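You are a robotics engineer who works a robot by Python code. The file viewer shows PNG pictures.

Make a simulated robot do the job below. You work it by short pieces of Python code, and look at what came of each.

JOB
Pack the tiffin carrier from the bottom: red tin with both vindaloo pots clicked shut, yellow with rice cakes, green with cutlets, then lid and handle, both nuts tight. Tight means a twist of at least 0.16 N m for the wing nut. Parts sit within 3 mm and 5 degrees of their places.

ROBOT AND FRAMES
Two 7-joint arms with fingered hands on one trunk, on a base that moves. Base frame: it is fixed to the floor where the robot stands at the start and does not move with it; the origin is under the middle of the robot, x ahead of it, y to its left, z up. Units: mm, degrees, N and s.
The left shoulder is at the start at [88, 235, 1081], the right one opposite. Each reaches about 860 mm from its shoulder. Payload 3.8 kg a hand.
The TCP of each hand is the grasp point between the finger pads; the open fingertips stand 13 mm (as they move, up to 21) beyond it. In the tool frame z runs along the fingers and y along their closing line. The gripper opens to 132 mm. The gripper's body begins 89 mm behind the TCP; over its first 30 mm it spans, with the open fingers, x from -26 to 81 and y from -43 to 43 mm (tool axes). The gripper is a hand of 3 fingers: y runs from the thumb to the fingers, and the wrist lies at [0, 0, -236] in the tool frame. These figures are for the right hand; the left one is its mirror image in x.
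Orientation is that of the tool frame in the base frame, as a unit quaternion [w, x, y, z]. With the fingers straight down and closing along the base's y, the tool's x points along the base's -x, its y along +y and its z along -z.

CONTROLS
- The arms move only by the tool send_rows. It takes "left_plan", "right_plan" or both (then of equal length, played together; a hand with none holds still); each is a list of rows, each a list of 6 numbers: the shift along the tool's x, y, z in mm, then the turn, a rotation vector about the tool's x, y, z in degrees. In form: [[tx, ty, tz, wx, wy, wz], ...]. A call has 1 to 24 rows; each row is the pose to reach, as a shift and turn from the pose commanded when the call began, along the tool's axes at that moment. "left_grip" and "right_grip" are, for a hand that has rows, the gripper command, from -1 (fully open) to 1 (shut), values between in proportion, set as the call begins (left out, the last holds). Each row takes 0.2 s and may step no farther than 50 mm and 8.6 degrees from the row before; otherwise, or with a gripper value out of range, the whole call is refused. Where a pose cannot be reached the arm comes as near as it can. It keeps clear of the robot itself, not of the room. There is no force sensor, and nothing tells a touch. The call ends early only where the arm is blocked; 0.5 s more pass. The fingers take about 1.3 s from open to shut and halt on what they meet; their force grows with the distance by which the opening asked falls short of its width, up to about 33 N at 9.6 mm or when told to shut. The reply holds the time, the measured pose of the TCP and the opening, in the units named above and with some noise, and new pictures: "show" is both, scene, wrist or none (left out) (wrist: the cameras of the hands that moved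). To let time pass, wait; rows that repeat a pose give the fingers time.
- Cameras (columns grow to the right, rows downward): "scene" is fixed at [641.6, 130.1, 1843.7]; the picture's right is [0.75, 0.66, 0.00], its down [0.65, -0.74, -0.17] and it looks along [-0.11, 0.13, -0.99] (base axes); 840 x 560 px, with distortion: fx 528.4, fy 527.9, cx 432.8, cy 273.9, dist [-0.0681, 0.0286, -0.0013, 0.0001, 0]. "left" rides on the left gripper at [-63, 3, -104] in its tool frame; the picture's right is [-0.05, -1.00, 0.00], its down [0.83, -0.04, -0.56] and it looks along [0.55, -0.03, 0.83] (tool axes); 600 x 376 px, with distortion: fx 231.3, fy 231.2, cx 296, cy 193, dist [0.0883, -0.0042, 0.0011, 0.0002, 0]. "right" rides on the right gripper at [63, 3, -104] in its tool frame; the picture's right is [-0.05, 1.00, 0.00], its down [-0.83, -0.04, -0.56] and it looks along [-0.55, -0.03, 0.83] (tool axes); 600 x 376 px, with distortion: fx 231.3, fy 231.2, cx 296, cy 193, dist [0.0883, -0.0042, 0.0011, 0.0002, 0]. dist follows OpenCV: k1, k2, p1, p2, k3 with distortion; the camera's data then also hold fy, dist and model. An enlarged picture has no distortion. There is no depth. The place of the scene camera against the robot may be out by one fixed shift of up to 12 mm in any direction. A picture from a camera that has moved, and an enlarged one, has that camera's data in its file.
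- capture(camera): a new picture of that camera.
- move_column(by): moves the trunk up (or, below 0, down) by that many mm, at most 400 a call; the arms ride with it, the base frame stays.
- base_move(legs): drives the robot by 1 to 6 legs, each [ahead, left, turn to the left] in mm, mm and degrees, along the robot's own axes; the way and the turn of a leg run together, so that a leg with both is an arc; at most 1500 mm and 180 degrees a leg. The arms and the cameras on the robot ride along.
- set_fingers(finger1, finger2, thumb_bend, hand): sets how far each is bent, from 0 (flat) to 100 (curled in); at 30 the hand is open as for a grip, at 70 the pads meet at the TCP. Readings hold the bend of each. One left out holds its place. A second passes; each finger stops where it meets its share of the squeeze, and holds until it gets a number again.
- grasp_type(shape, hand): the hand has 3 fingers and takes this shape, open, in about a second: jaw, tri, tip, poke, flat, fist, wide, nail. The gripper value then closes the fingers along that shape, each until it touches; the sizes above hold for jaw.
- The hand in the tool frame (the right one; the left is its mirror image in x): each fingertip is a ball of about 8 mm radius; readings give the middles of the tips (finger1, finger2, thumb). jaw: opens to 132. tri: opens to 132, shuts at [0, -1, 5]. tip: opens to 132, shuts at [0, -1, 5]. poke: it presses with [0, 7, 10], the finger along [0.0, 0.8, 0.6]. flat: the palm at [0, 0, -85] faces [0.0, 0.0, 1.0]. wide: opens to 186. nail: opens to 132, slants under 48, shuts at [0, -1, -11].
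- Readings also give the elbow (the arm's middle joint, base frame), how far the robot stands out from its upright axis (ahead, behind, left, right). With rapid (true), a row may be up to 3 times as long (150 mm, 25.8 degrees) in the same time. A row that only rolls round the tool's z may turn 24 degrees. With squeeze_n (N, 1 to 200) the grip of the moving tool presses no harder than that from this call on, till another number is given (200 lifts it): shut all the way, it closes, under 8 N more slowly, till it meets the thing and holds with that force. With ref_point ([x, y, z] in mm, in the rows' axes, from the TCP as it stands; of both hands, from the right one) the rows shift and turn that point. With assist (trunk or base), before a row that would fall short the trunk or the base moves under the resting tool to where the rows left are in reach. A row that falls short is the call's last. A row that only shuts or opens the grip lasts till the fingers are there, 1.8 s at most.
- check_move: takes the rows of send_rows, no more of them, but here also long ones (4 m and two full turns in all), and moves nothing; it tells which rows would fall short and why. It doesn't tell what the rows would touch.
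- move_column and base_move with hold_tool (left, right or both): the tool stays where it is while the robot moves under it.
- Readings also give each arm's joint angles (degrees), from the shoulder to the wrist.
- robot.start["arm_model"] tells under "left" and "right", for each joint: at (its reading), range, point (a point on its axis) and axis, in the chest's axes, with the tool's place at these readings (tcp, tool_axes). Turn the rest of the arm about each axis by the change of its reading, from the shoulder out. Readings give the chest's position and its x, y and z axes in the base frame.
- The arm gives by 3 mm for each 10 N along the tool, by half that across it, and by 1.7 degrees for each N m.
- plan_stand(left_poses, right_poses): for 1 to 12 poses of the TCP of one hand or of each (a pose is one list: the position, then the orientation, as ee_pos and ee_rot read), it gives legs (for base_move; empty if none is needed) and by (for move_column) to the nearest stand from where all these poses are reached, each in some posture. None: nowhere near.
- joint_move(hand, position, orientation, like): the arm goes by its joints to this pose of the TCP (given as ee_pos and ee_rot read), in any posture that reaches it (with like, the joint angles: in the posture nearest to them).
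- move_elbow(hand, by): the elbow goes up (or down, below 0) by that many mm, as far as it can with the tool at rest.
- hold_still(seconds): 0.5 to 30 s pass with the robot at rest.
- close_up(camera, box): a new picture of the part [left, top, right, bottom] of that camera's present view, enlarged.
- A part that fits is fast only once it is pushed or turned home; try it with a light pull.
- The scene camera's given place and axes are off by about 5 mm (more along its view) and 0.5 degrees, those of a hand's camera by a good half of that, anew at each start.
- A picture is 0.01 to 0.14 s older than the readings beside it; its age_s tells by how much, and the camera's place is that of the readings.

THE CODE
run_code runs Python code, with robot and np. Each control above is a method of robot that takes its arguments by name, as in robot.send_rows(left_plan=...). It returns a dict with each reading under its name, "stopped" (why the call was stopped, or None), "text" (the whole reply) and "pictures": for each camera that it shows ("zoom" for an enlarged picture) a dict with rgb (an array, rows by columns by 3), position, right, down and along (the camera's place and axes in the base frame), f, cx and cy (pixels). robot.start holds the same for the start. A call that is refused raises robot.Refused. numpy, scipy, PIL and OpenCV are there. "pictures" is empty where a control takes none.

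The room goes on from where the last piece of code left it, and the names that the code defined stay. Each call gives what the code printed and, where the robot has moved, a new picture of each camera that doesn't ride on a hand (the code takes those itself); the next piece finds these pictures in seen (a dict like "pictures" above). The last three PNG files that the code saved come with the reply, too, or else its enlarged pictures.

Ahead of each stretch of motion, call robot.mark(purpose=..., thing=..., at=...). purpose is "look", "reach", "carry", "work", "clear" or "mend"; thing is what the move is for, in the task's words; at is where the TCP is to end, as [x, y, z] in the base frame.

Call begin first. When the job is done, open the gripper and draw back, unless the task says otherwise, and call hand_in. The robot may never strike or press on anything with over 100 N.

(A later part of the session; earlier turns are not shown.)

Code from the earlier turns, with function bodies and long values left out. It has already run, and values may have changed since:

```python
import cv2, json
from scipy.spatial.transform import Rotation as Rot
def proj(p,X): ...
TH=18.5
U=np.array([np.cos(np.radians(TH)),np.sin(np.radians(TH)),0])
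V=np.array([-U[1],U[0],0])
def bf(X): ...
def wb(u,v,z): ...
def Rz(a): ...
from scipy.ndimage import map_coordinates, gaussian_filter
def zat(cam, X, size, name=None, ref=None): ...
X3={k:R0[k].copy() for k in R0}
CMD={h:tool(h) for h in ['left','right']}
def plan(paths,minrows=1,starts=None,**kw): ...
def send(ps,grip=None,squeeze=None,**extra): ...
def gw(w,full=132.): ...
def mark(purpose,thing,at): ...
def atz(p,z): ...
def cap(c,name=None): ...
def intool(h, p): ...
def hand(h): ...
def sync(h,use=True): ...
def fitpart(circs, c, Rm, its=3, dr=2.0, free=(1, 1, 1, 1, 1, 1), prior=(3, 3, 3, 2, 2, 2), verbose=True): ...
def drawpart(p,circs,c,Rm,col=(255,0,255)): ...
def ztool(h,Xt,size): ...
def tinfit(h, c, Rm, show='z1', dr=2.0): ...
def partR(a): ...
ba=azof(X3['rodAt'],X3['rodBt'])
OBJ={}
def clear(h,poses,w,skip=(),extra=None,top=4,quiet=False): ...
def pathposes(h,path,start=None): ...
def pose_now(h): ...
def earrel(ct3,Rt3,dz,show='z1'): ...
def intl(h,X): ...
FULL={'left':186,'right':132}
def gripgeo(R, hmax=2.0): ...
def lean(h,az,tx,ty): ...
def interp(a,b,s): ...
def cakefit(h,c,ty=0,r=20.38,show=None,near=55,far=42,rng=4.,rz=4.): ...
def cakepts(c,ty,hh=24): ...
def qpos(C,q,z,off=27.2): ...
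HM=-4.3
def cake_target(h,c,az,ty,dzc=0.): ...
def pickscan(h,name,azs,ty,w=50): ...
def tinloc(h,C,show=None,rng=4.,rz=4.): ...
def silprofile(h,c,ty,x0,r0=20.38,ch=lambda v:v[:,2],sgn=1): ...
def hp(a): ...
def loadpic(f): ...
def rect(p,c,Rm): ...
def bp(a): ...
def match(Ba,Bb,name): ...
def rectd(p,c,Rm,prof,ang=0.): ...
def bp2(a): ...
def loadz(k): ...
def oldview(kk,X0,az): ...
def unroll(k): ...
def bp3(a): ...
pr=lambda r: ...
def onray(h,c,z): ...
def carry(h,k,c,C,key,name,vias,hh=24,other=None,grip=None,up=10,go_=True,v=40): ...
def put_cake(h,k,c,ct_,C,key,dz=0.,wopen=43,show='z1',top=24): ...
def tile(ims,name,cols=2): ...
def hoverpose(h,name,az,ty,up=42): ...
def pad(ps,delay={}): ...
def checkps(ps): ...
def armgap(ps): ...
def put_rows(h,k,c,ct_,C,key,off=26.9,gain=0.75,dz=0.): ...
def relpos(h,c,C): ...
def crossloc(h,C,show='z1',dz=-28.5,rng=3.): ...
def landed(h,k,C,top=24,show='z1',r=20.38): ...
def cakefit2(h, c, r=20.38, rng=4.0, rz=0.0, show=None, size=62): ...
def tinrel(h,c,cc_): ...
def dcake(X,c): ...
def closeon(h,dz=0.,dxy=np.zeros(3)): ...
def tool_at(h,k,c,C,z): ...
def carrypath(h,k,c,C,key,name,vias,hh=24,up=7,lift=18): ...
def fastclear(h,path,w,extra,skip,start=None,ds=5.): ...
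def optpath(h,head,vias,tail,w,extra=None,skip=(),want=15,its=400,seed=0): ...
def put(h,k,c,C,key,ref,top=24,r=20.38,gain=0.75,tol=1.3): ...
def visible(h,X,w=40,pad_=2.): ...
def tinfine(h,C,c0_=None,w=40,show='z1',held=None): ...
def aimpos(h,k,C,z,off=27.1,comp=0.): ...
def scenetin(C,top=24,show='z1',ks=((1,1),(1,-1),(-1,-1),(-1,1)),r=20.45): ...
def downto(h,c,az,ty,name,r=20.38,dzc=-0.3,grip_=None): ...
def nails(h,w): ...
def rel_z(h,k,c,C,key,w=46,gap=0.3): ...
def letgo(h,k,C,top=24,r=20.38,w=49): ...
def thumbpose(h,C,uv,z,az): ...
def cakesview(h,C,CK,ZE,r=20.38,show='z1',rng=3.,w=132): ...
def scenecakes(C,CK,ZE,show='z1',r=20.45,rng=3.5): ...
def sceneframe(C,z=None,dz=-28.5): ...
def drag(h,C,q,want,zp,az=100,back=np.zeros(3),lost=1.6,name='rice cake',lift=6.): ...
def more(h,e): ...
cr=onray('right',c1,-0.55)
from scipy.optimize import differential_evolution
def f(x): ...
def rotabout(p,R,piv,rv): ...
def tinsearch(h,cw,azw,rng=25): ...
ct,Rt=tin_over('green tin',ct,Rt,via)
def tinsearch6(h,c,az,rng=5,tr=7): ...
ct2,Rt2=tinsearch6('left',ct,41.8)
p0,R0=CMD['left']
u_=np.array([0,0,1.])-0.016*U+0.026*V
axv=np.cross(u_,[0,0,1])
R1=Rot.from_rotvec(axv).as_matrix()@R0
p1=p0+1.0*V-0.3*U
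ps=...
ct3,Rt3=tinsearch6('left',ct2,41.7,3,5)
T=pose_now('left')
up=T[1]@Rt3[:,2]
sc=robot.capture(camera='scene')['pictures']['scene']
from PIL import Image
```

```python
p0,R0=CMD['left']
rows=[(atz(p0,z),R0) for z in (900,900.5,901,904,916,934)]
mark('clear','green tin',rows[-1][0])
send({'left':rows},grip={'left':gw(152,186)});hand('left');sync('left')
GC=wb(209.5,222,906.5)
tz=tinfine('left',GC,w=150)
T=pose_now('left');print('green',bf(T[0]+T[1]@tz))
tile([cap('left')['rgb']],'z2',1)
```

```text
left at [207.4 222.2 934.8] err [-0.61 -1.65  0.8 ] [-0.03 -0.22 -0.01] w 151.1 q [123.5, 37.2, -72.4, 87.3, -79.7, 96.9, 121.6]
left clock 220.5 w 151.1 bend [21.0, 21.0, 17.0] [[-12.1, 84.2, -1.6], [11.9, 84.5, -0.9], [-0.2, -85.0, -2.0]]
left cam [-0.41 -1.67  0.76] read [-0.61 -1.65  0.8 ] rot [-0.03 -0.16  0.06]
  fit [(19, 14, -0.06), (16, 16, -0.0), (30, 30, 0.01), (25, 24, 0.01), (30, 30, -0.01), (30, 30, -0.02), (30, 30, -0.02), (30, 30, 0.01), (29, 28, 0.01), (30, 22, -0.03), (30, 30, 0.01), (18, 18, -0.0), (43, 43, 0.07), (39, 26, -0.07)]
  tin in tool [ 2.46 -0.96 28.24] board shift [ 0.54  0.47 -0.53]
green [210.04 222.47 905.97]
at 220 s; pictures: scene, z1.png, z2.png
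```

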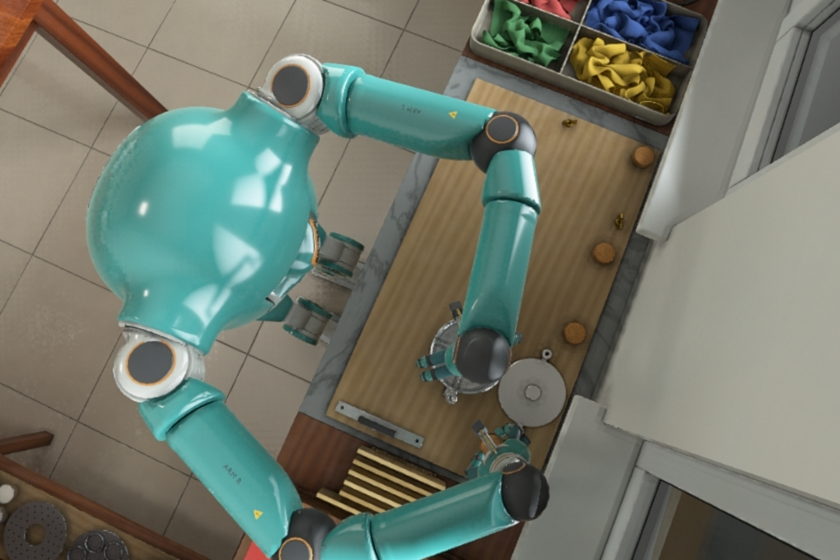

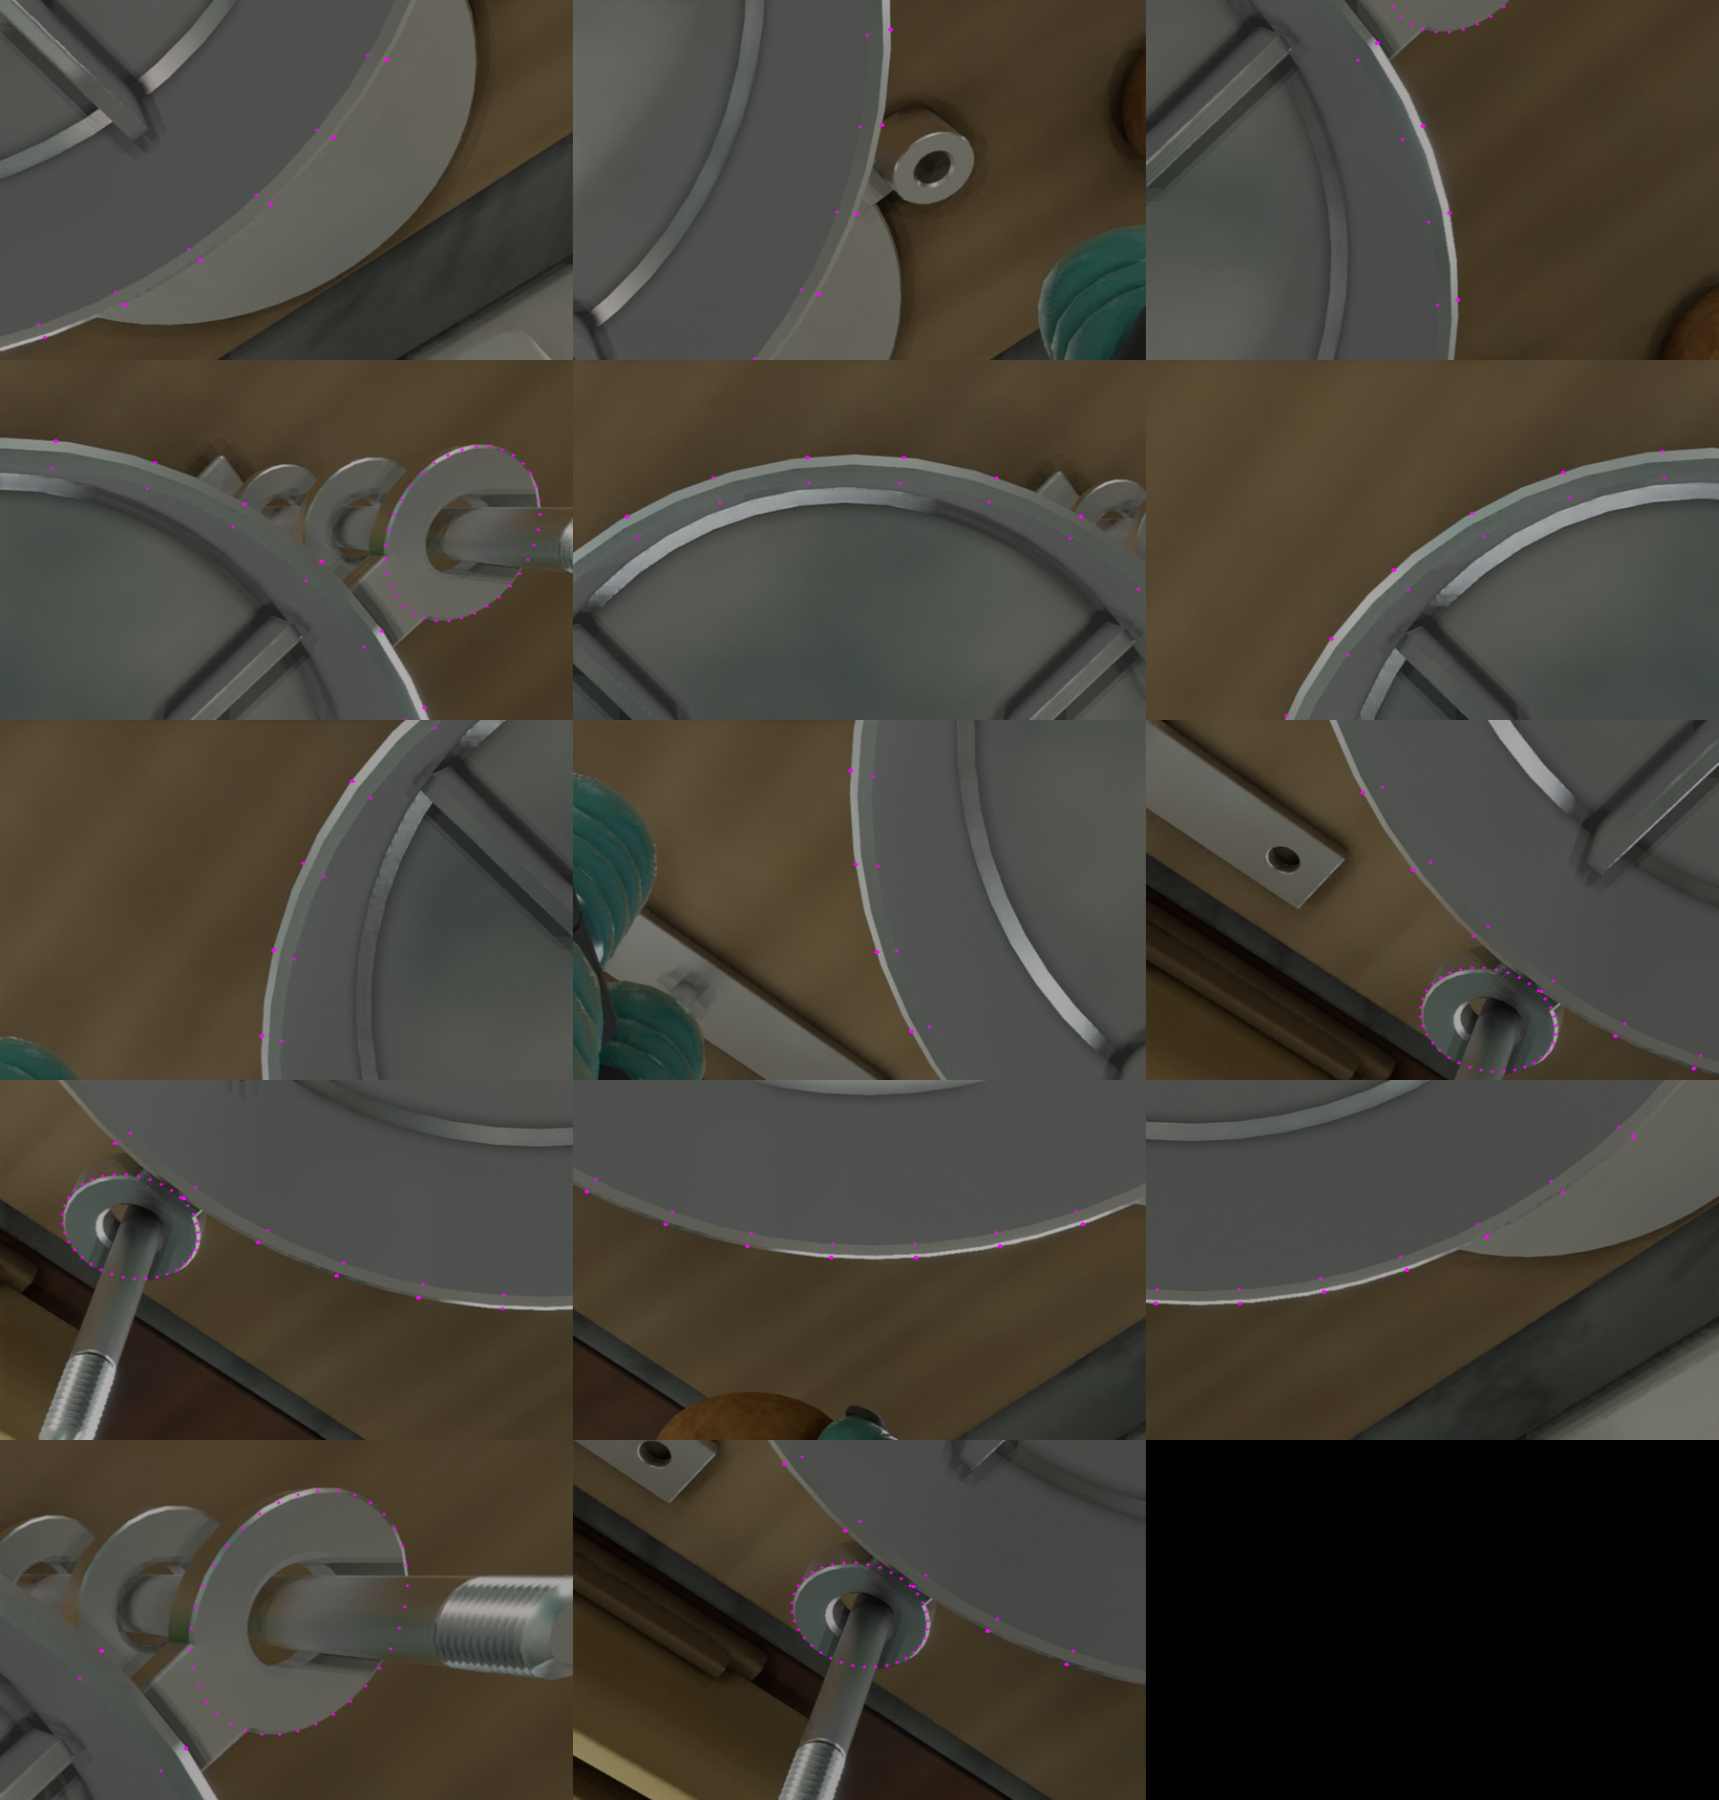

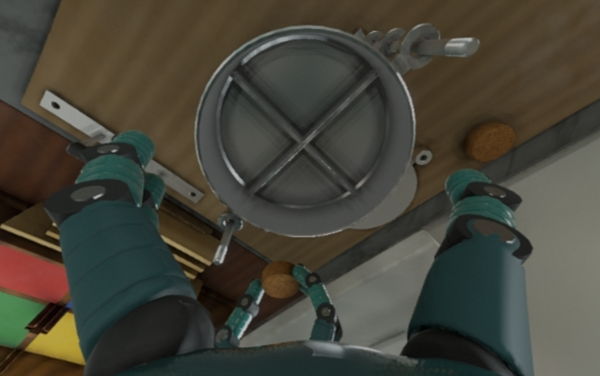

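```python
GC=wb(210.1,222.5,906.2)
OBJ['gr']=(GC,68,864,906.3,65.3)
OBJ['grE1']=(X3['rodAt'],9.5,880,900.5,None);OBJ['grE2']=(X3['rodBt'],9.5,880,900.5,None)
PL={'Q2':((-1,1),'right',127,6),'Q4':((1,-1),'left',127,6),'Q1':((1,1),'left',53,-6),'Q3':((-1,-1),'left',37,6)}
print(FULL,HM)
for n in ('cut2','cut3','cut4'):
    print(n,bf(X3[n]))
    for ty in (6,-6):
        print(' ty',ty);pickscan('left',n,[0,20,40,60,90,120,140,160,180],ty)
for k in PL:
    h=PL[k][1];c=np.array([1.16,1.49,-0.55]) if h=='right' else gripgeo(lean(h,PL[k][2],0,PL[k][3]),HM)[1]
    z=rel_z(h,k,c,GC,'gr');p,R=tool_at(h,k,c,GC,z);print(k,z,bf(p));clear(h,[(p+[0,0,d],R) for d in range(0,40,4)],49,extra=nails(h,49))
```

```text
{'left': 186, 'right': 132} -4.3
cut2 [397.24 348.09 778.4 ]
 ty 6
0 [('wall', -8.9), ('board', 6.2), ('lidE2', 25.0), ('lid', 34.0)]
20 [('wall', -3.3), ('board', 6.2), ('lidE2', 38.9), ('lid', 42.0)]
40 [('board', 6.2), ('wall', 11.3), ('lidE2', 51.2), ('lid', 54.4)]
60 [('board', 6.2), ('wall', 27.1), ('lidE2', 49.4), ('lid', 66.5)]
90 [('board', 6.2), ('wall', 21.9), ('lidE2', 31.7), ('lid', 56.4)]
120 [('board', 6.2), ('lidE2', 16.0), ('wall', 32.1), ('lid', 41.8)]
140 [('board', 6.2), ('lidE2', 13.5), ('lid', 35.4), ('wall', 46.3)]
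160 [('board', 6.2), ('lidE2', 11.4), ('lid', 34.6), ('wall', 49.2)]
180 [('board', 6.2), ('lidE2', 14.0), ('lid', 32.2), ('wall', 47.8)]
 ty -6
0 [('board', 6.2), ('wall', 15.2), ('lidE2', 22.6), ('lid', 33.2)]
20 [('board', 6.2), ('wall', 19.3), ('lidE2', 37.3), ('lid', 40.2)]
40 [('board', 6.2), ('wall', 29.7), ('lidE2', 51.2), ('lid', 52.2)]
60 [('board', 6.2), ('wall', 32.1), ('lidE2', 49.4), ('lid', 66.3)]
90 [('board', 6.2), ('wall', 21.9), ('lidE2', 30.3), ('lid', 55.8)]
120 [('board', 6.2), ('lidE2', 12.9), ('wall', 27.1), ('lid', 38.8)]
140 [('board', 6.2), ('lidE2', 12.1), ('wall', 20.8), ('lid', 32.7)]
160 [('board', 6.2), ('lidE2', 13.2), ('wall', 16.7), ('lid', 33.0)]
180 [('board', 6.2), ('wall', 15.6), ('lidE2', 17.2), ('lid', 34.2)]
cut3 [396.95 527.45 778.4 ]
 ty 6
0 [('wall', -8.6), ('board', 6.2), ('sillL', 7.3), ('nut2', 9.4)]
20 [('wall', -3.0), ('board', 6.2), ('nut2', 8.9), ('sillL', 22.6)]
40 [('board', 6.2), ('wall', 11.6), ('nut2', 19.0), ('sillL', 28.2)]
60 [('board', 6.2), ('wall', 27.4), ('sillL', 28.2), ('nut2', 34.1)]
90 [('board', 6.2), ('wall', 22.2), ('sillL', 29.5), ('nut2', 53.7)]
120 [('sillL', 3.0), ('board', 6.2), ('wall', 32.4), ('nut2', 36.3)]
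140 [('sillL', -7.4), ('board', 6.2), ('nut2', 20.4), ('wall', 46.6)]
160 [('board', 6.2), ('nut2', 9.2), ('sillL', 10.7), ('wall', 49.5)]
180 [('board', 6.2), ('nut2', 7.9), ('sillL', 29.0), ('wall', 48.1)]
 ty -6
0 [('board', 6.2), ('nut2', 9.7), ('wall', 15.5), ('sillL', 17.4)]
20 [('board', 6.2), ('nut2', 11.2), ('wall', 19.6), ('sillL', 31.2)]
40 [('board', 6.2), ('nut2', 22.2), ('wall', 30.0), ('sillL', 43.1)]
60 [('board', 6.2), ('wall', 32.4), ('nut2', 35.8), ('sillL', 43.5)]
90 [('board', 6.2), ('wall', 22.2), ('sillL', 39.5), ('nut2', 53.7)]
120 [('board', 6.2), ('sillL', 11.8), ('wall', 27.4), ('nut2', 39.2)]
140 [('sillL', -4.6), ('board', 6.2), ('wall', 21.1), ('nut2', 23.4)]
160 [('sillL', 1.2), ('board', 6.2), ('nut2', 10.7), ('wall', 17.0)]
180 [('board', 6.2), ('nut2', 7.2), ('wall', 15.9), ('sillL', 19.0)]
cut4 [404.95 762.23 778.4 ]
 ty 6
0 [('sillL', -0.9), ('board', 6.2), ('bin', 25.9), ('nut2', 78.2)]
20 [('sillL', -6.8), ('board', 6.2), ('bin', 23.2), ('nut2', 84.6)]
40 [('sillL', -23.2), ('board', 6.2), ('bin', 19.8), ('nut2', 97.6)]
60 [('sillL', -26.1), ('bin', 5.1), ('board', 6.2), ('nut1', 104.1)]
90 [('sillL', -26.1), ('bin', -0.4), ('board', 6.2), ('nut1', 101.5)]
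120 [('sillL', -26.1), ('board', 6.2), ('bin', 6.6), ('nut1', 102.1)]
140 [('sillL', -15.4), ('board', 6.2), ('bin', 22.2), ('nut2', 90.9)]
160 [('sillL', 2.7), ('board', 6.2), ('bin', 20.7), ('nut2', 84.0)]
180 [('board', 6.2), ('sillL', 9.1), ('bin', 19.0), ('nut2', 84.2)]
 ty -6
0 [('board', 6.2), ('sillL', 9.1), ('bin', 25.9), ('nut2', 78.2)]
20 [('sillL', 2.7), ('board', 6.2), ('bin', 26.6), ('nut2', 80.7)]
40 [('sillL', -15.4), ('board', 6.2), ('bin', 33.3), ('nut2', 91.8)]
60 [('sillL', -26.1), ('board', 6.2), ('bin', 30.3), ('nut1', 100.0)]
90 [('sillL', -26.1), ('board', 6.2), ('bin', 25.4), ('nut1', 102.1)]
120 [('sillL', -26.1), ('board', 6.2), ('bin', 31.8), ('nut2', 98.1)]
140 [('sillL', -23.2), ('board', 6.2), ('bin', 35.6), ('nut2', 86.0)]
160 [('sillL', -6.8), ('board', 6.2), ('bin', 24.1), ('nut2', 80.9)]
180 [('sillL', -0.9), ('board', 6.2), ('bin', 19.0), ('nut2', 84.3)]
Q2 910.7 [182.62 247.98 910.03]
  clear right [('gr', -0.0), ('rodBt', 7.8), ('grE2', 11.0), ('yel', 29.8)]
Q4 910.45 [237.53 196.26 909.87]
  clear left [('gr', -0.1), ('rodAt', 5.9), ('grE1', 9.3), ('yel', 29.9)]
Q1 910.7 [237.83 248.43 910.12]
  clear left [('gr', -0.2), ('rodBt', 7.4), ('grE2', 10.7), ('yel', 30.2)]
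Q3 910.45 [183.86 195.07 909.87]
  clear left [('gr', -0.1), ('rodAt', 2.5), ('grE1', 8.7), ('yel', 29.6)]
at 220 s; pictures: none, as the robot has not moved
```

```python
ph,Rh=hoverpose('left','cut2',55,6)
p0,R0=CMD['left']
pathL=[(wb(222,226,962),R0,15),(wb(320,290,950),interp((p0,R0),(ph,Rh),.55)[1],40),(ph+[0,0,30],Rh,20),(ph,Rh)]
for w in (151,100,50): clear('left',pathposes('left',pathL)[:(40 if w==151 else 70 if w==100 else 120)],w,skip=('cut2',))
zr=rel_z('right','Q2',cr,GC,'gr');prh,Rrh=tool_at('right','Q2',cr,GC,zr+7);ex=cakepts(cr,6,22)
pathR=optpath('right',[],[[300,130,945,.2,30],[250,215,950,.7,25]],[(atz(prh,GC[2]+22+14),Rrh,14),(prh,Rrh)],40,ex)
clear('right',pathposes('right',pathR),40,extra=ex,skip=('board',),top=5)
psL=plan({'left':pathL});psR=plan({'right':pathR});print(len(psL['left']),len(psR['right']))
ps=pad({**psL,**psR},{'right':3});print(armgap(ps));print(checkps(ps))
```

```text
clear left [('gr', 25.2), ('rodAt', 41.0), ('grE1', 52.0), ('rodBt', 53.7)]
  clear left [('gr', 14.6), ('rodBt', 28.1), ('rodAt', 35.5), ('grE1', 41.7)]
  clear left [('wall', 25.5), ('gr', 28.4), ('rodAt', 38.0), ('rodBt', 39.2)]
vias [[295.7, 162.4, 944.6, -0.2, 30.0], [229.4, 207.3, 949.0, 1.1, 25.0]] clear along [59, 60, 52, 44, 37, 29, 22, 17, 18, 19, 16, 23, 32, 37, 36, 23, 12, 5]
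  clear right [('gr', 5.1), ('rodBt', 8.8), ('rodAt', 15.5), ('grE2', 17.3), ('yel', 33.3)]
16 13
[ 69.  67.  67.  64.  54.  46.  40.  36.  46.  62.  87. 105. 122. 132. 134. 134.]
16 rows; every row is in reach
True
at 220 s; pictures: scene
```

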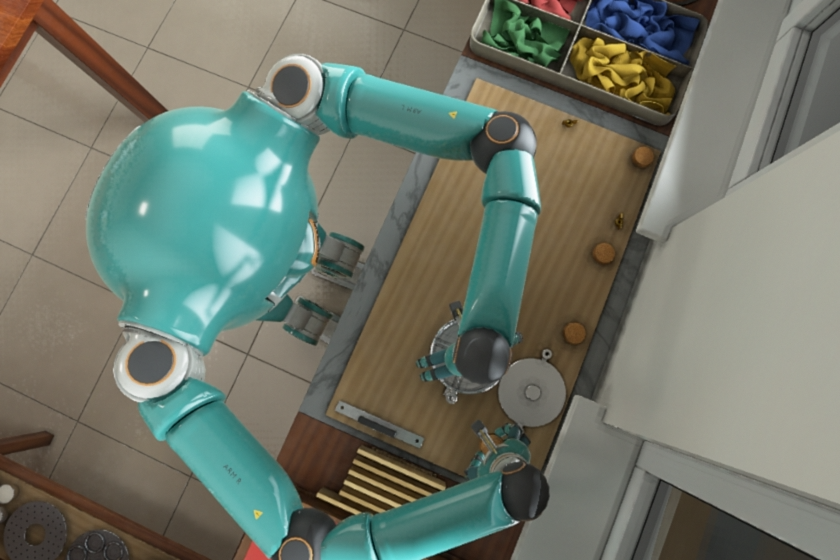

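```python
ps=pad({**psL,**psR},{'right':5});print(armgap(ps));assert checkps(ps)
mark('carry','cutlet',prh)
send(ps,grip={'left':gw(50,186)});hand('left');hand('right');sync('left');sync('right')
cr2,im=cakefit('right',cr,6,show=None,rng=2,rz=2)
tz=tinfine('right',GC,held=cr2,show=None);print('rel',tinrel('right',cr2,tz))
T=pose_now('left');cl,im2=cakefit('left',intl('left',X3['cut2']),6)
tile([im,im2,cap('right')['rgb'],cap('left')['rgb']],'z1',2)
```

```text
[ 69.  67.  67.  72.  81.  85.  81.  71.  62.  66.  76.  90. 109. 122. 130. 134. 134. 134.]
18 rows; every row is in reach
left at [397.1 347.8 819.6] err [-1.14 -0.53 -0.22] [ 0.25 -0.09 -0.1 ] w 50.3 q [111.7, 30.7, -71.9, 33.5, -87.2, 89.3, -6.3]
right at [181.3 249.3 916.2] err [-1.68  0.83 -0.83] [0.16 0.31 0.03] w 36.9 q [119.8, 43.4, -72.0, 96.6, 103.4, -89.8, 41.2]
left clock 224.4 w 50.3 bend [55.0, 55.0, 55.0] [[-12.6, 33.0, 4.9], [11.8, 32.8, 4.8], [0.2, -33.7, 4.6]]
right clock 224.4 w 36.9 bend [59.0, 59.0, 59.0] [[11.3, 26.1, 5.0], [-11.3, 26.3, 4.5], [0.3, -26.1, 4.3]]
left cam [-0.27  0.2  -0.06] read [-1.14 -0.53 -0.22] rot [ 0.27 -0.11 -0.02]
right cam [-0.58  0.03  0.28] read [-1.68  0.83 -0.83] rot [0.12 0.31 0.02]
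  fit [(46, 42, 0.01), (50, 50, -0.01)]
  cake right in tool [ 0.9   1.34 -0.21] board [182.76 249.77 917.2 ]
  fit [(26, 26, -0.08), (30, 30, 0.03), (26, 8, -0.3), (17, 2, -0.42), (30, 29, -0.07), (28, 28, 0.13), (30, 30, -0.03), (20, 4, -0.42), (43, 21, 0.27), (28, 11, -0.11)]
  tin in tool [-39.53   6.03   6.93] board shift [ 0.12 -1.37 -0.56]
rel [-27.46  28.64  11.56]
  fit [(56, 52, 0.0), (50, 50, 0.0)]
  cake left in tool [-4.1   1.02 41.24] board [397.16 348.49 778.25]
at 224 s; pictures: scene, z1.png
```

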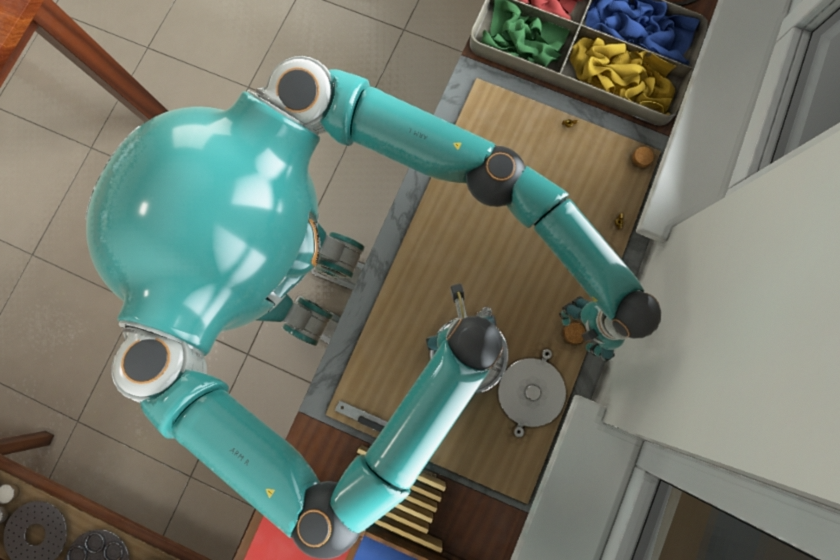

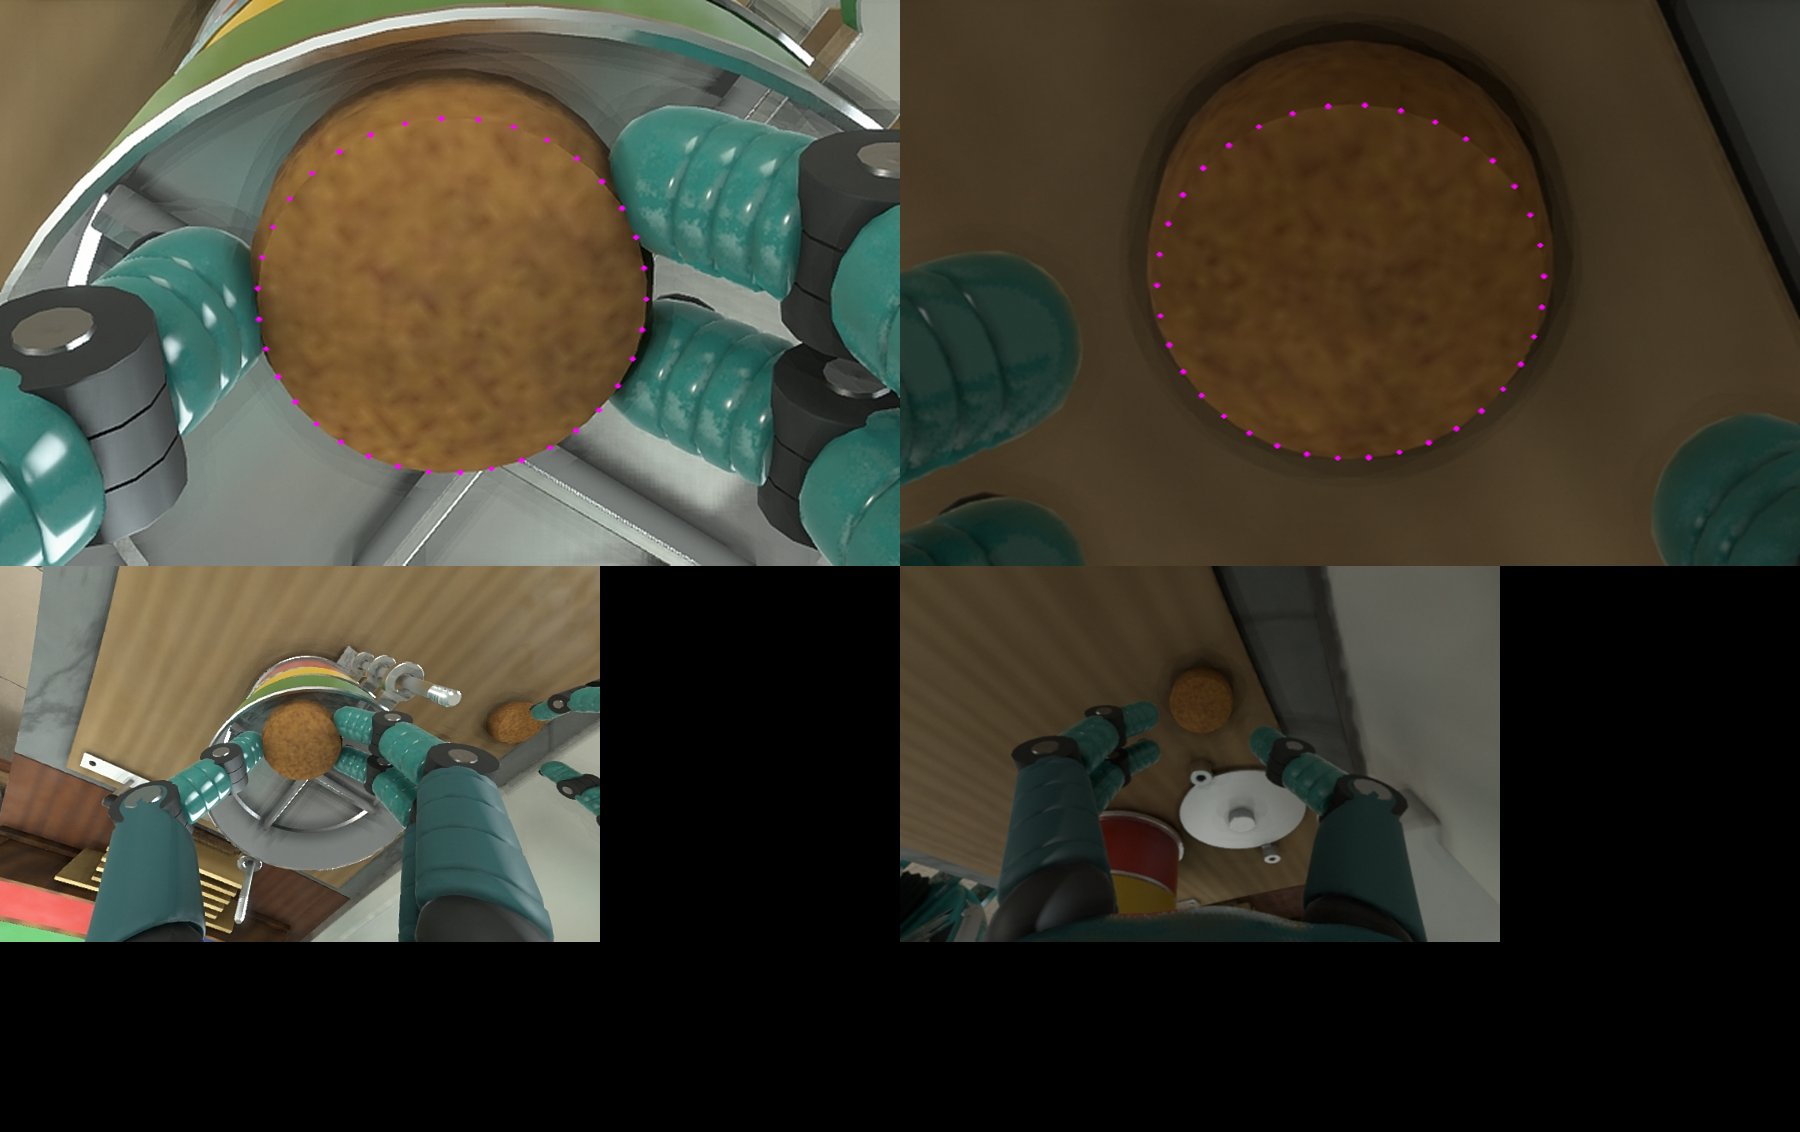

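```python
tz=tinfine('right',GC,c0_=tz,held=cr2,show='z1');print('rel',tinrel('right',cr2,tz))
```

```text
fit [(23, 23, -0.08), (30, 30, 0.01), (21, 6, -0.37), (16, 2, -0.43), (29, 26, -0.07), (29, 29, 0.11), (30, 30, -0.03), (19, 3, -0.41), (43, 22, 0.27), (26, 10, -0.13)]
  tin in tool [-39.52   6.     6.91] board shift [ 0.09 -1.38 -0.54]
rel [-27.43  28.65  11.54]
at 224 s; pictures: z1.png
```

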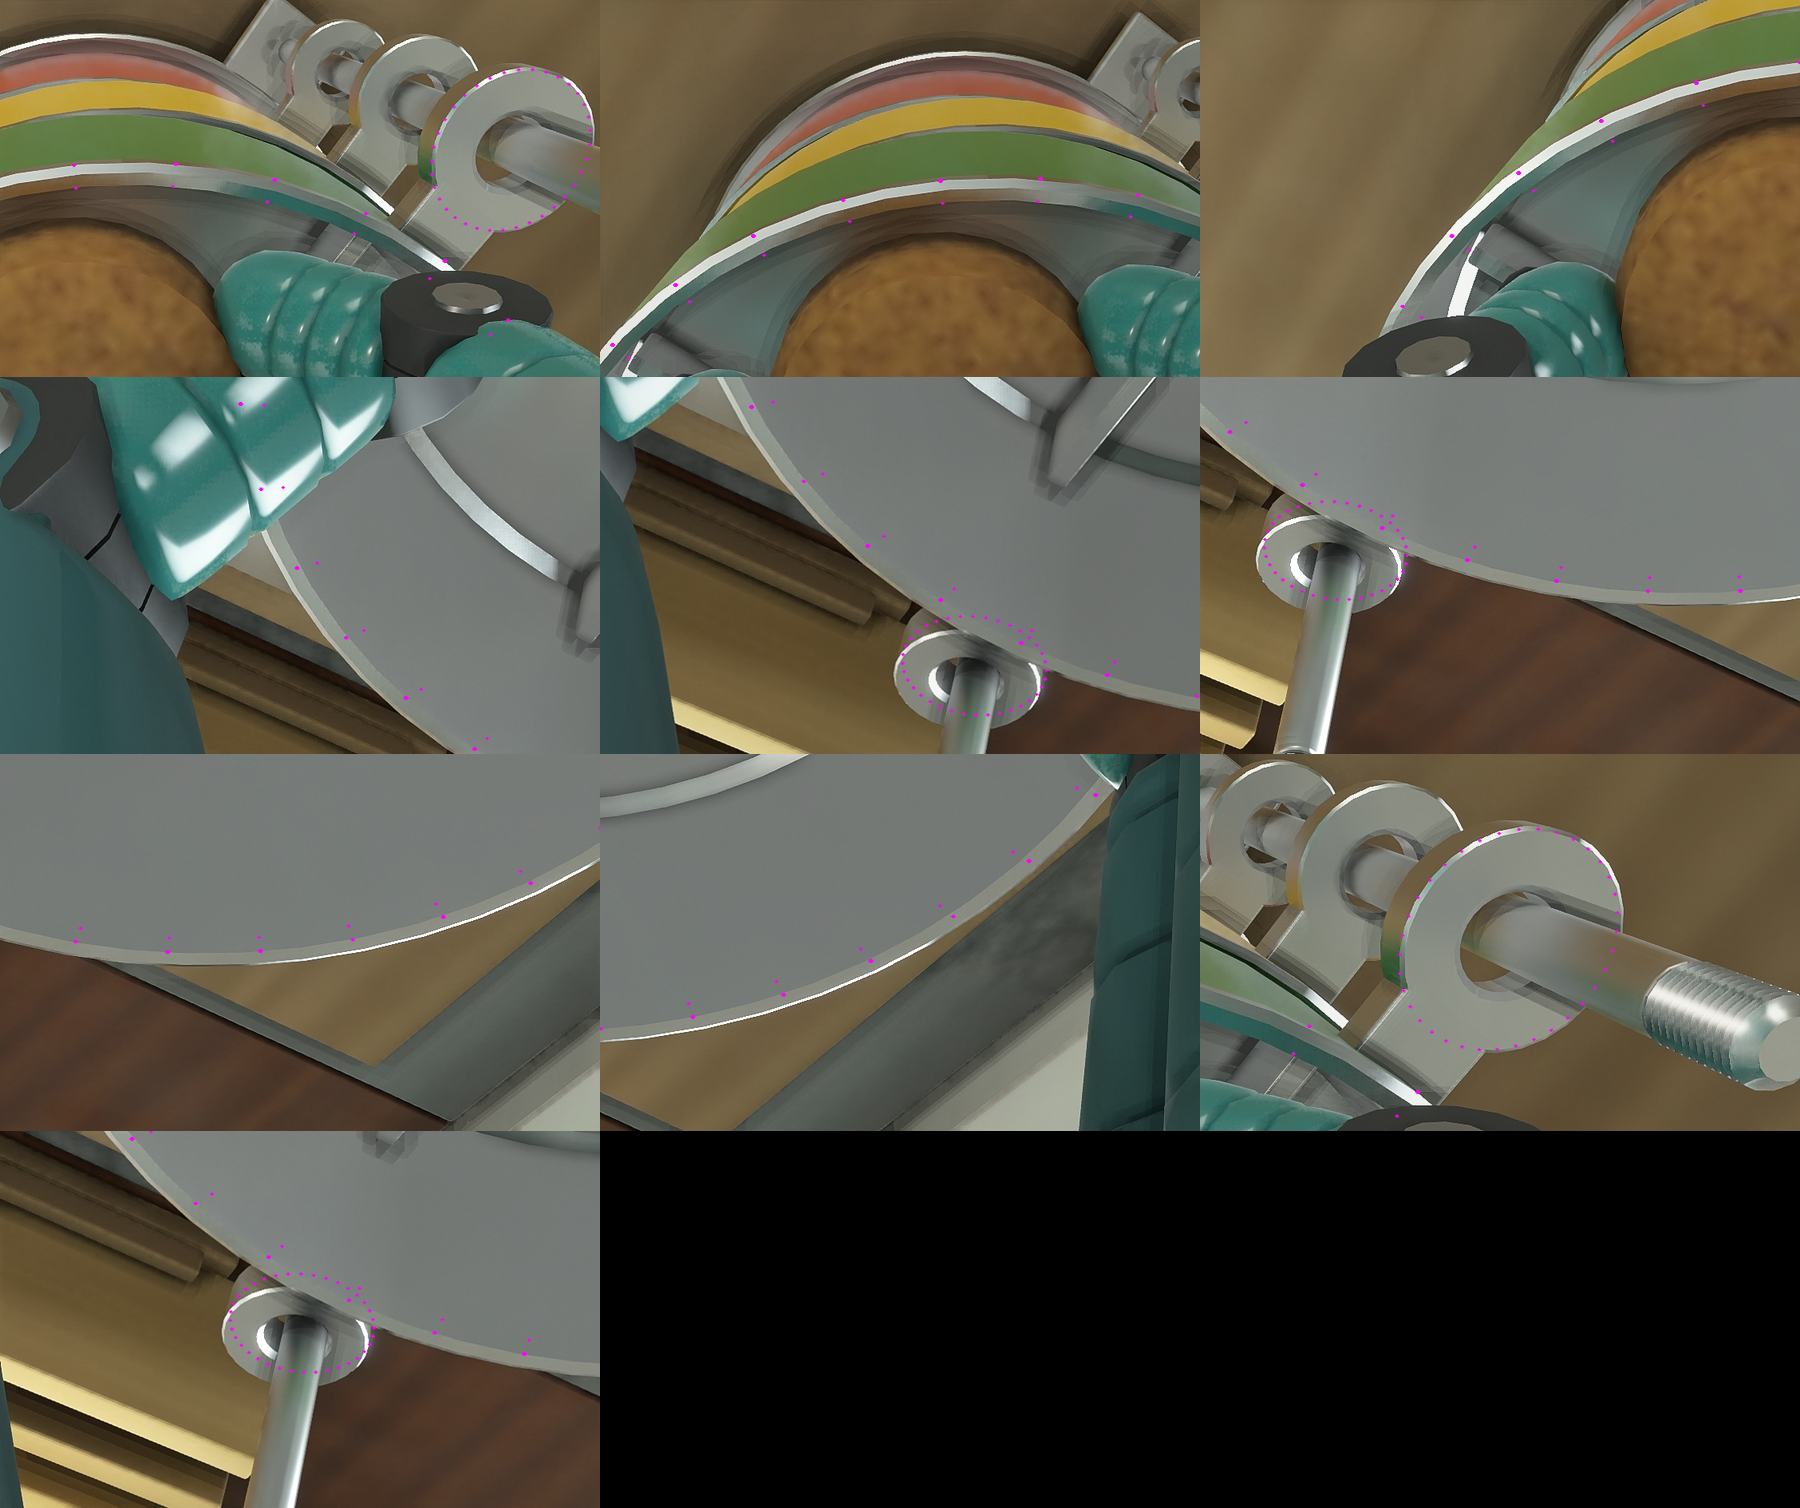

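```python
def tincircs(h,C,c1,w=40,held=None):
    T=pose_now(h);Rw=T[1].T@Rz(TH+ba-90);pt=intool(h,cap(h))
    A=np.arange(0,360,2.);X=c1+np.c_[68*np.cos(np.radians(A)),68*np.sin(np.radians(A)),0*A]@Rw.T;uv=proj(pt,X)
    ok=visible(h,X,w)&(uv[:,0]>8)&(uv[:,0]<592)&(uv[:,1]>8)&(uv[:,1]<368);circs=[]
    if held is not None:
        o=np.array(pt['position']);s=(held[2]-o[2])/(X[:,2]-o[2]);Y=o+(X-o)*s[:,None];ok&=~((np.hypot(*(Y-held)[:,:2].T)<25)&(s<1))
    for a in range(0,360,30):
        m=ok&(A>=a)&(A<a+30)
        if m.sum()<5: continue
        a0,a1=A[m].min(),A[m].max();am=np.radians((a0+a1)/2);z=intool(h,zat(h,c1+Rw@[68*np.cos(am),68*np.sin(am),0],45,ref=pt))
        circs.append((z,(0,0,0),67.9,dict(a0=a0,a1=a1,n=int(m.sum())*2)))
    for sg in (1,-1):
        e=c1+Rw@[0,82*sg,-6];q=proj(pt,e)[0]
        if visible(h,e[None],w,8)[0] and 25<q[0]<575 and 25<q[1]<350: circs.append((intool(h,zat(h,e,32,ref=pt)),(0,82*sg,-6),9.4,dict(a0=90*sg-135,a1=90*sg+135,n=50)))
    return circs,Rw
def gsearch(circs,c,Rm,rng=(3,3,3),rot=(0,0,0),clip=25,seed=1):
    D=[]
    for p,lc,r,kw in circs:
        im=gaussian_filter(p['rgb'].astype(float),(1.2,1.2,0));gy,gx=np.gradient(im,axis=(0,1));G=np.sqrt(np.minimum(np.sqrt((gx**2+gy**2).sum(2)),clip))
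        A=np.radians(np.linspace(kw.get('a0',0),kw.get('a1',360),kw.get('n',60)));D.append((p,G,np.array(lc,float)+np.c_[r*np.cos(A),r*np.sin(A),0*A]))
    mk=lambda x:(c+x[:3],Rm@Rot.from_rotvec(np.radians(x[3:])).as_matrix())
    def f(x):
        cc,RR=mk(x);s=[]
        for p,G,P in D: uv=proj(p,cc+P@RR.T);s.append(map_coordinates(G,[uv[:,1],uv[:,0]],order=1))
        return -np.concatenate(s).mean()
    s=differential_evolution(f,[(-a-1e-6,a+1e-6) for a in tuple(rng)+tuple(rot)],seed=seed,popsize=14,maxiter=70,tol=1e-3,polish=False);print('  search',s.x.round(2),round(s.fun,2));return mk(s.x)
def tinfine2(h,C,w=40,held=None,show='z1'):
    T=pose_now(h);cw=T[1].T@(np.array(C)-T[0]);circs,Rw=tincircs(h,C,cw,w,held)
    c,R_=gsearch(circs,cw,Rw,(3,3,2),(.4,.4,.4));c,R_=fitpart(circs,c,R_,dr=.7,its=2,prior=(2,2,1.5,.3,.3,.3));d=T[1]@(c-cw);print('  tin in tool',c,'board shift',np.array([d@U,d@V,d[2]]))
    if show: tile([cv2.resize(drawpart(q[0],circs,c,R_),None,fx=.75,fy=.75,interpolation=cv2.INTER_AREA) for q in circs],show,4)
    return c
tz=tinfine2('right',GC,held=cr2);print('rel',tinrel('right',cr2,tz))
```

```text
search [-0.61 -1.34 -1.84  0.01  0.09  0.11] -4.51
  fit [(26, 21, 0.03), (30, 30, -0.02), (30, 30, 0.01), (16, 15, 0.01), (30, 26, -0.03), (29, 27, -0.05), (30, 22, -0.01), (30, 30, 0.01), (43, 39, 0.04), (43, 42, 0.11)]
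  tin in tool [-38.88   5.43   4.7 ] board shift [-0.59 -1.41  1.74]
rel [-26.74  28.68   9.26]
at 224 s; pictures: z1.png
```

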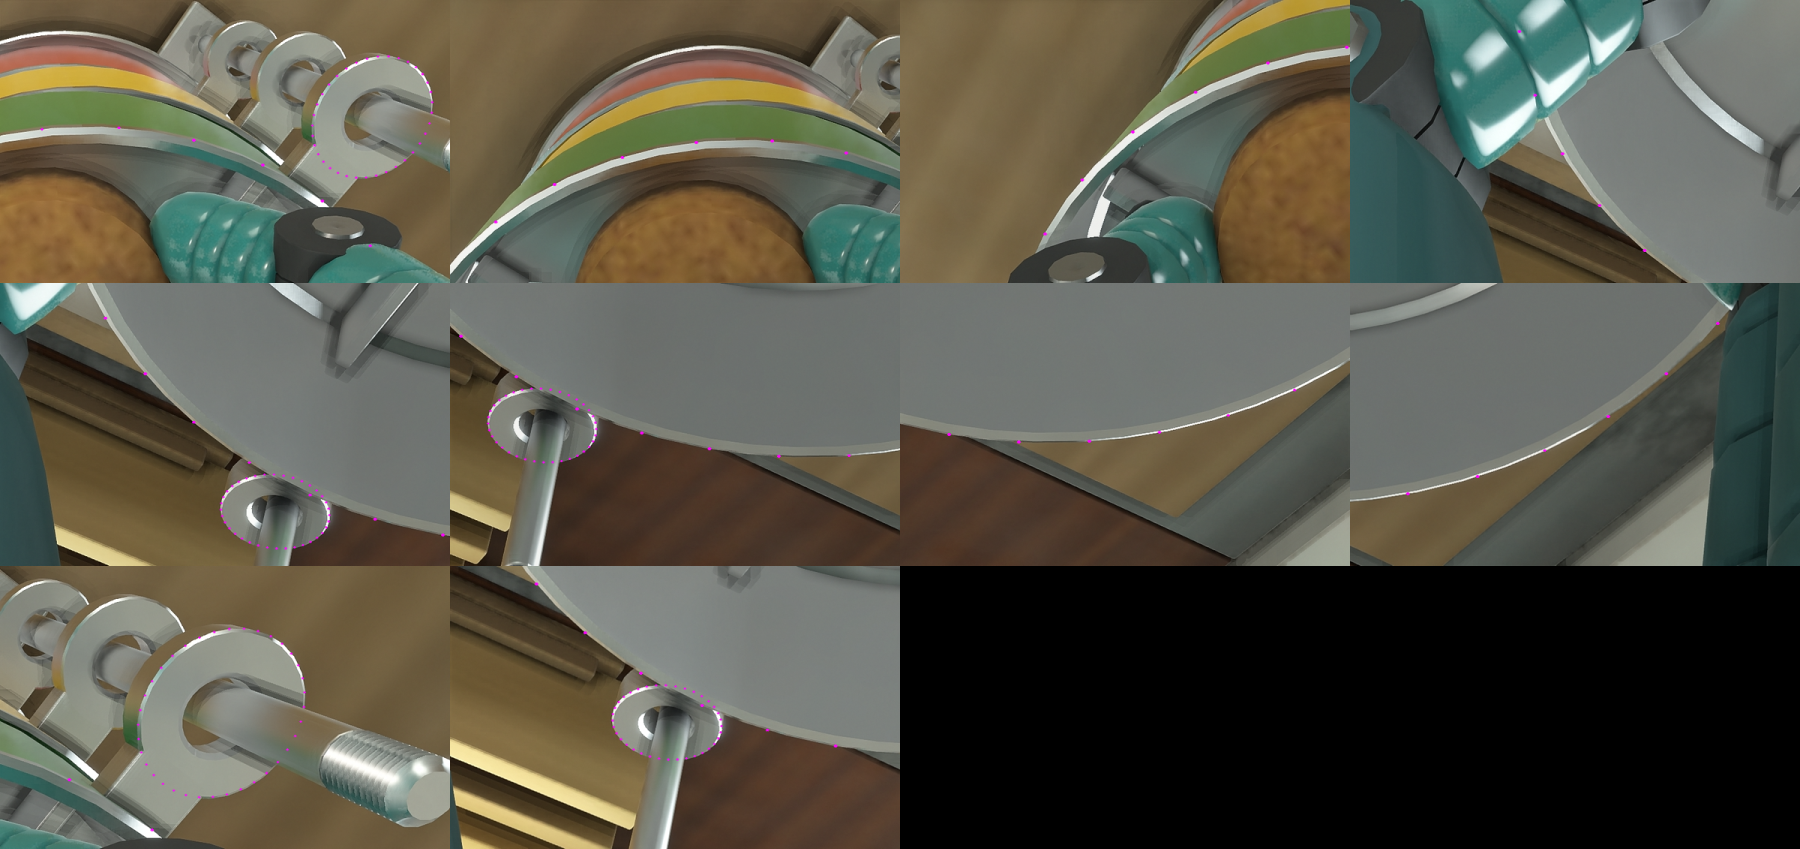

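```python
rel=tinrel('right',cr2,tz);want=np.array([-26.8,26.8,zr-GC[2]]);e=want-rel;print(e)
p0,R0=CMD['right'];pr_=p0+e[0]*U+e[1]*V+[0,0,e[2]]
pg,Rg,cg=cake_target('left',cl,55,6,-0.3);pathL=[(atz(pg,CMD['left'][0][2]-14),interp(CMD['left'],(pg,Rg),.6)[1],8),(pg,Rg)]
o=clear('left',pathposes('left',pathL),50,skip=('cut2',));assert o[0][1]>2
ps=plan({'left':pathL,'right':[(pr_,R0)]},v=14,v1=3,ad=4);print(len(ps['left']))
mark('carry','cutlet',pr_);send(ps);sync('left');sync('right')
cl1,im2=cakefit('left',cg,6);print('want',cg)
cr3,im=cakefit('right',cr2,6,rng=2,rz=2);tz=tinfine2('right',GC,held=cr3,show=None);print('rel',tinrel('right',cr3,tz))
tile([im,im2],'z1',2)
```

```text
[-0.06 -1.88 -4.76]
  clear left [('board', 5.7), ('wall', 25.4), ('lidE2', 52.7), ('lid', 63.8)]
5
left at [397.1 347.2 777.3] err [-0.93 -1.5  -0.08] [ 0.25 -0.09 -0.1 ] w 50.3 q [108.6, 28.5, -72.5, 30.8, -87.9, 85.8, -8.0]
right at [183.9 246.4 911.7] err [ 1.31  0.74 -0.51] [0.12 0.23 0.02] w 36.9 q [119.4, 43.6, -72.2, 96.7, 103.0, -89.6, 40.9]
left cam [-0.77 -0.65  0.97] read [-0.93 -1.5  -0.08] rot [ 0.32 -0.08 -0.11]
right cam [-0.12 -0.24  0.23] read [ 1.31  0.74 -0.51] rot [0.1  0.21 0.01]
  fit [(60, 60, -0.0), (50, 50, 0.01)]
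  cake left in tool [0.07 0.37 0.09] board [397.68 348.15 777.42]
want [ 0.58  0.99 -0.52]
  fit [(54, 48, 0.0), (50, 50, -0.01)]
  cake right in tool [ 0.88  1.35 -0.18] board [183.25 247.62 912.5 ]
  search [-0.16 -1.96 -0.79 -0.    0.07  0.12] -4.51
  fit [(25, 23, -0.01), (30, 30, -0.02), (30, 30, 0.01), (17, 16, 0.0), (30, 26, -0.03), (29, 25, -0.05), (30, 24, 0.01), (26, 26, -0.01), (43, 41, 0.05), (43, 39, 0.11)]
  tin in tool [-35.95   5.68   1.32] board shift [-1.45 -1.37  0.76]
rel [-25.39  26.49   5.54]
at 226 s; pictures: scene, z1.png
```

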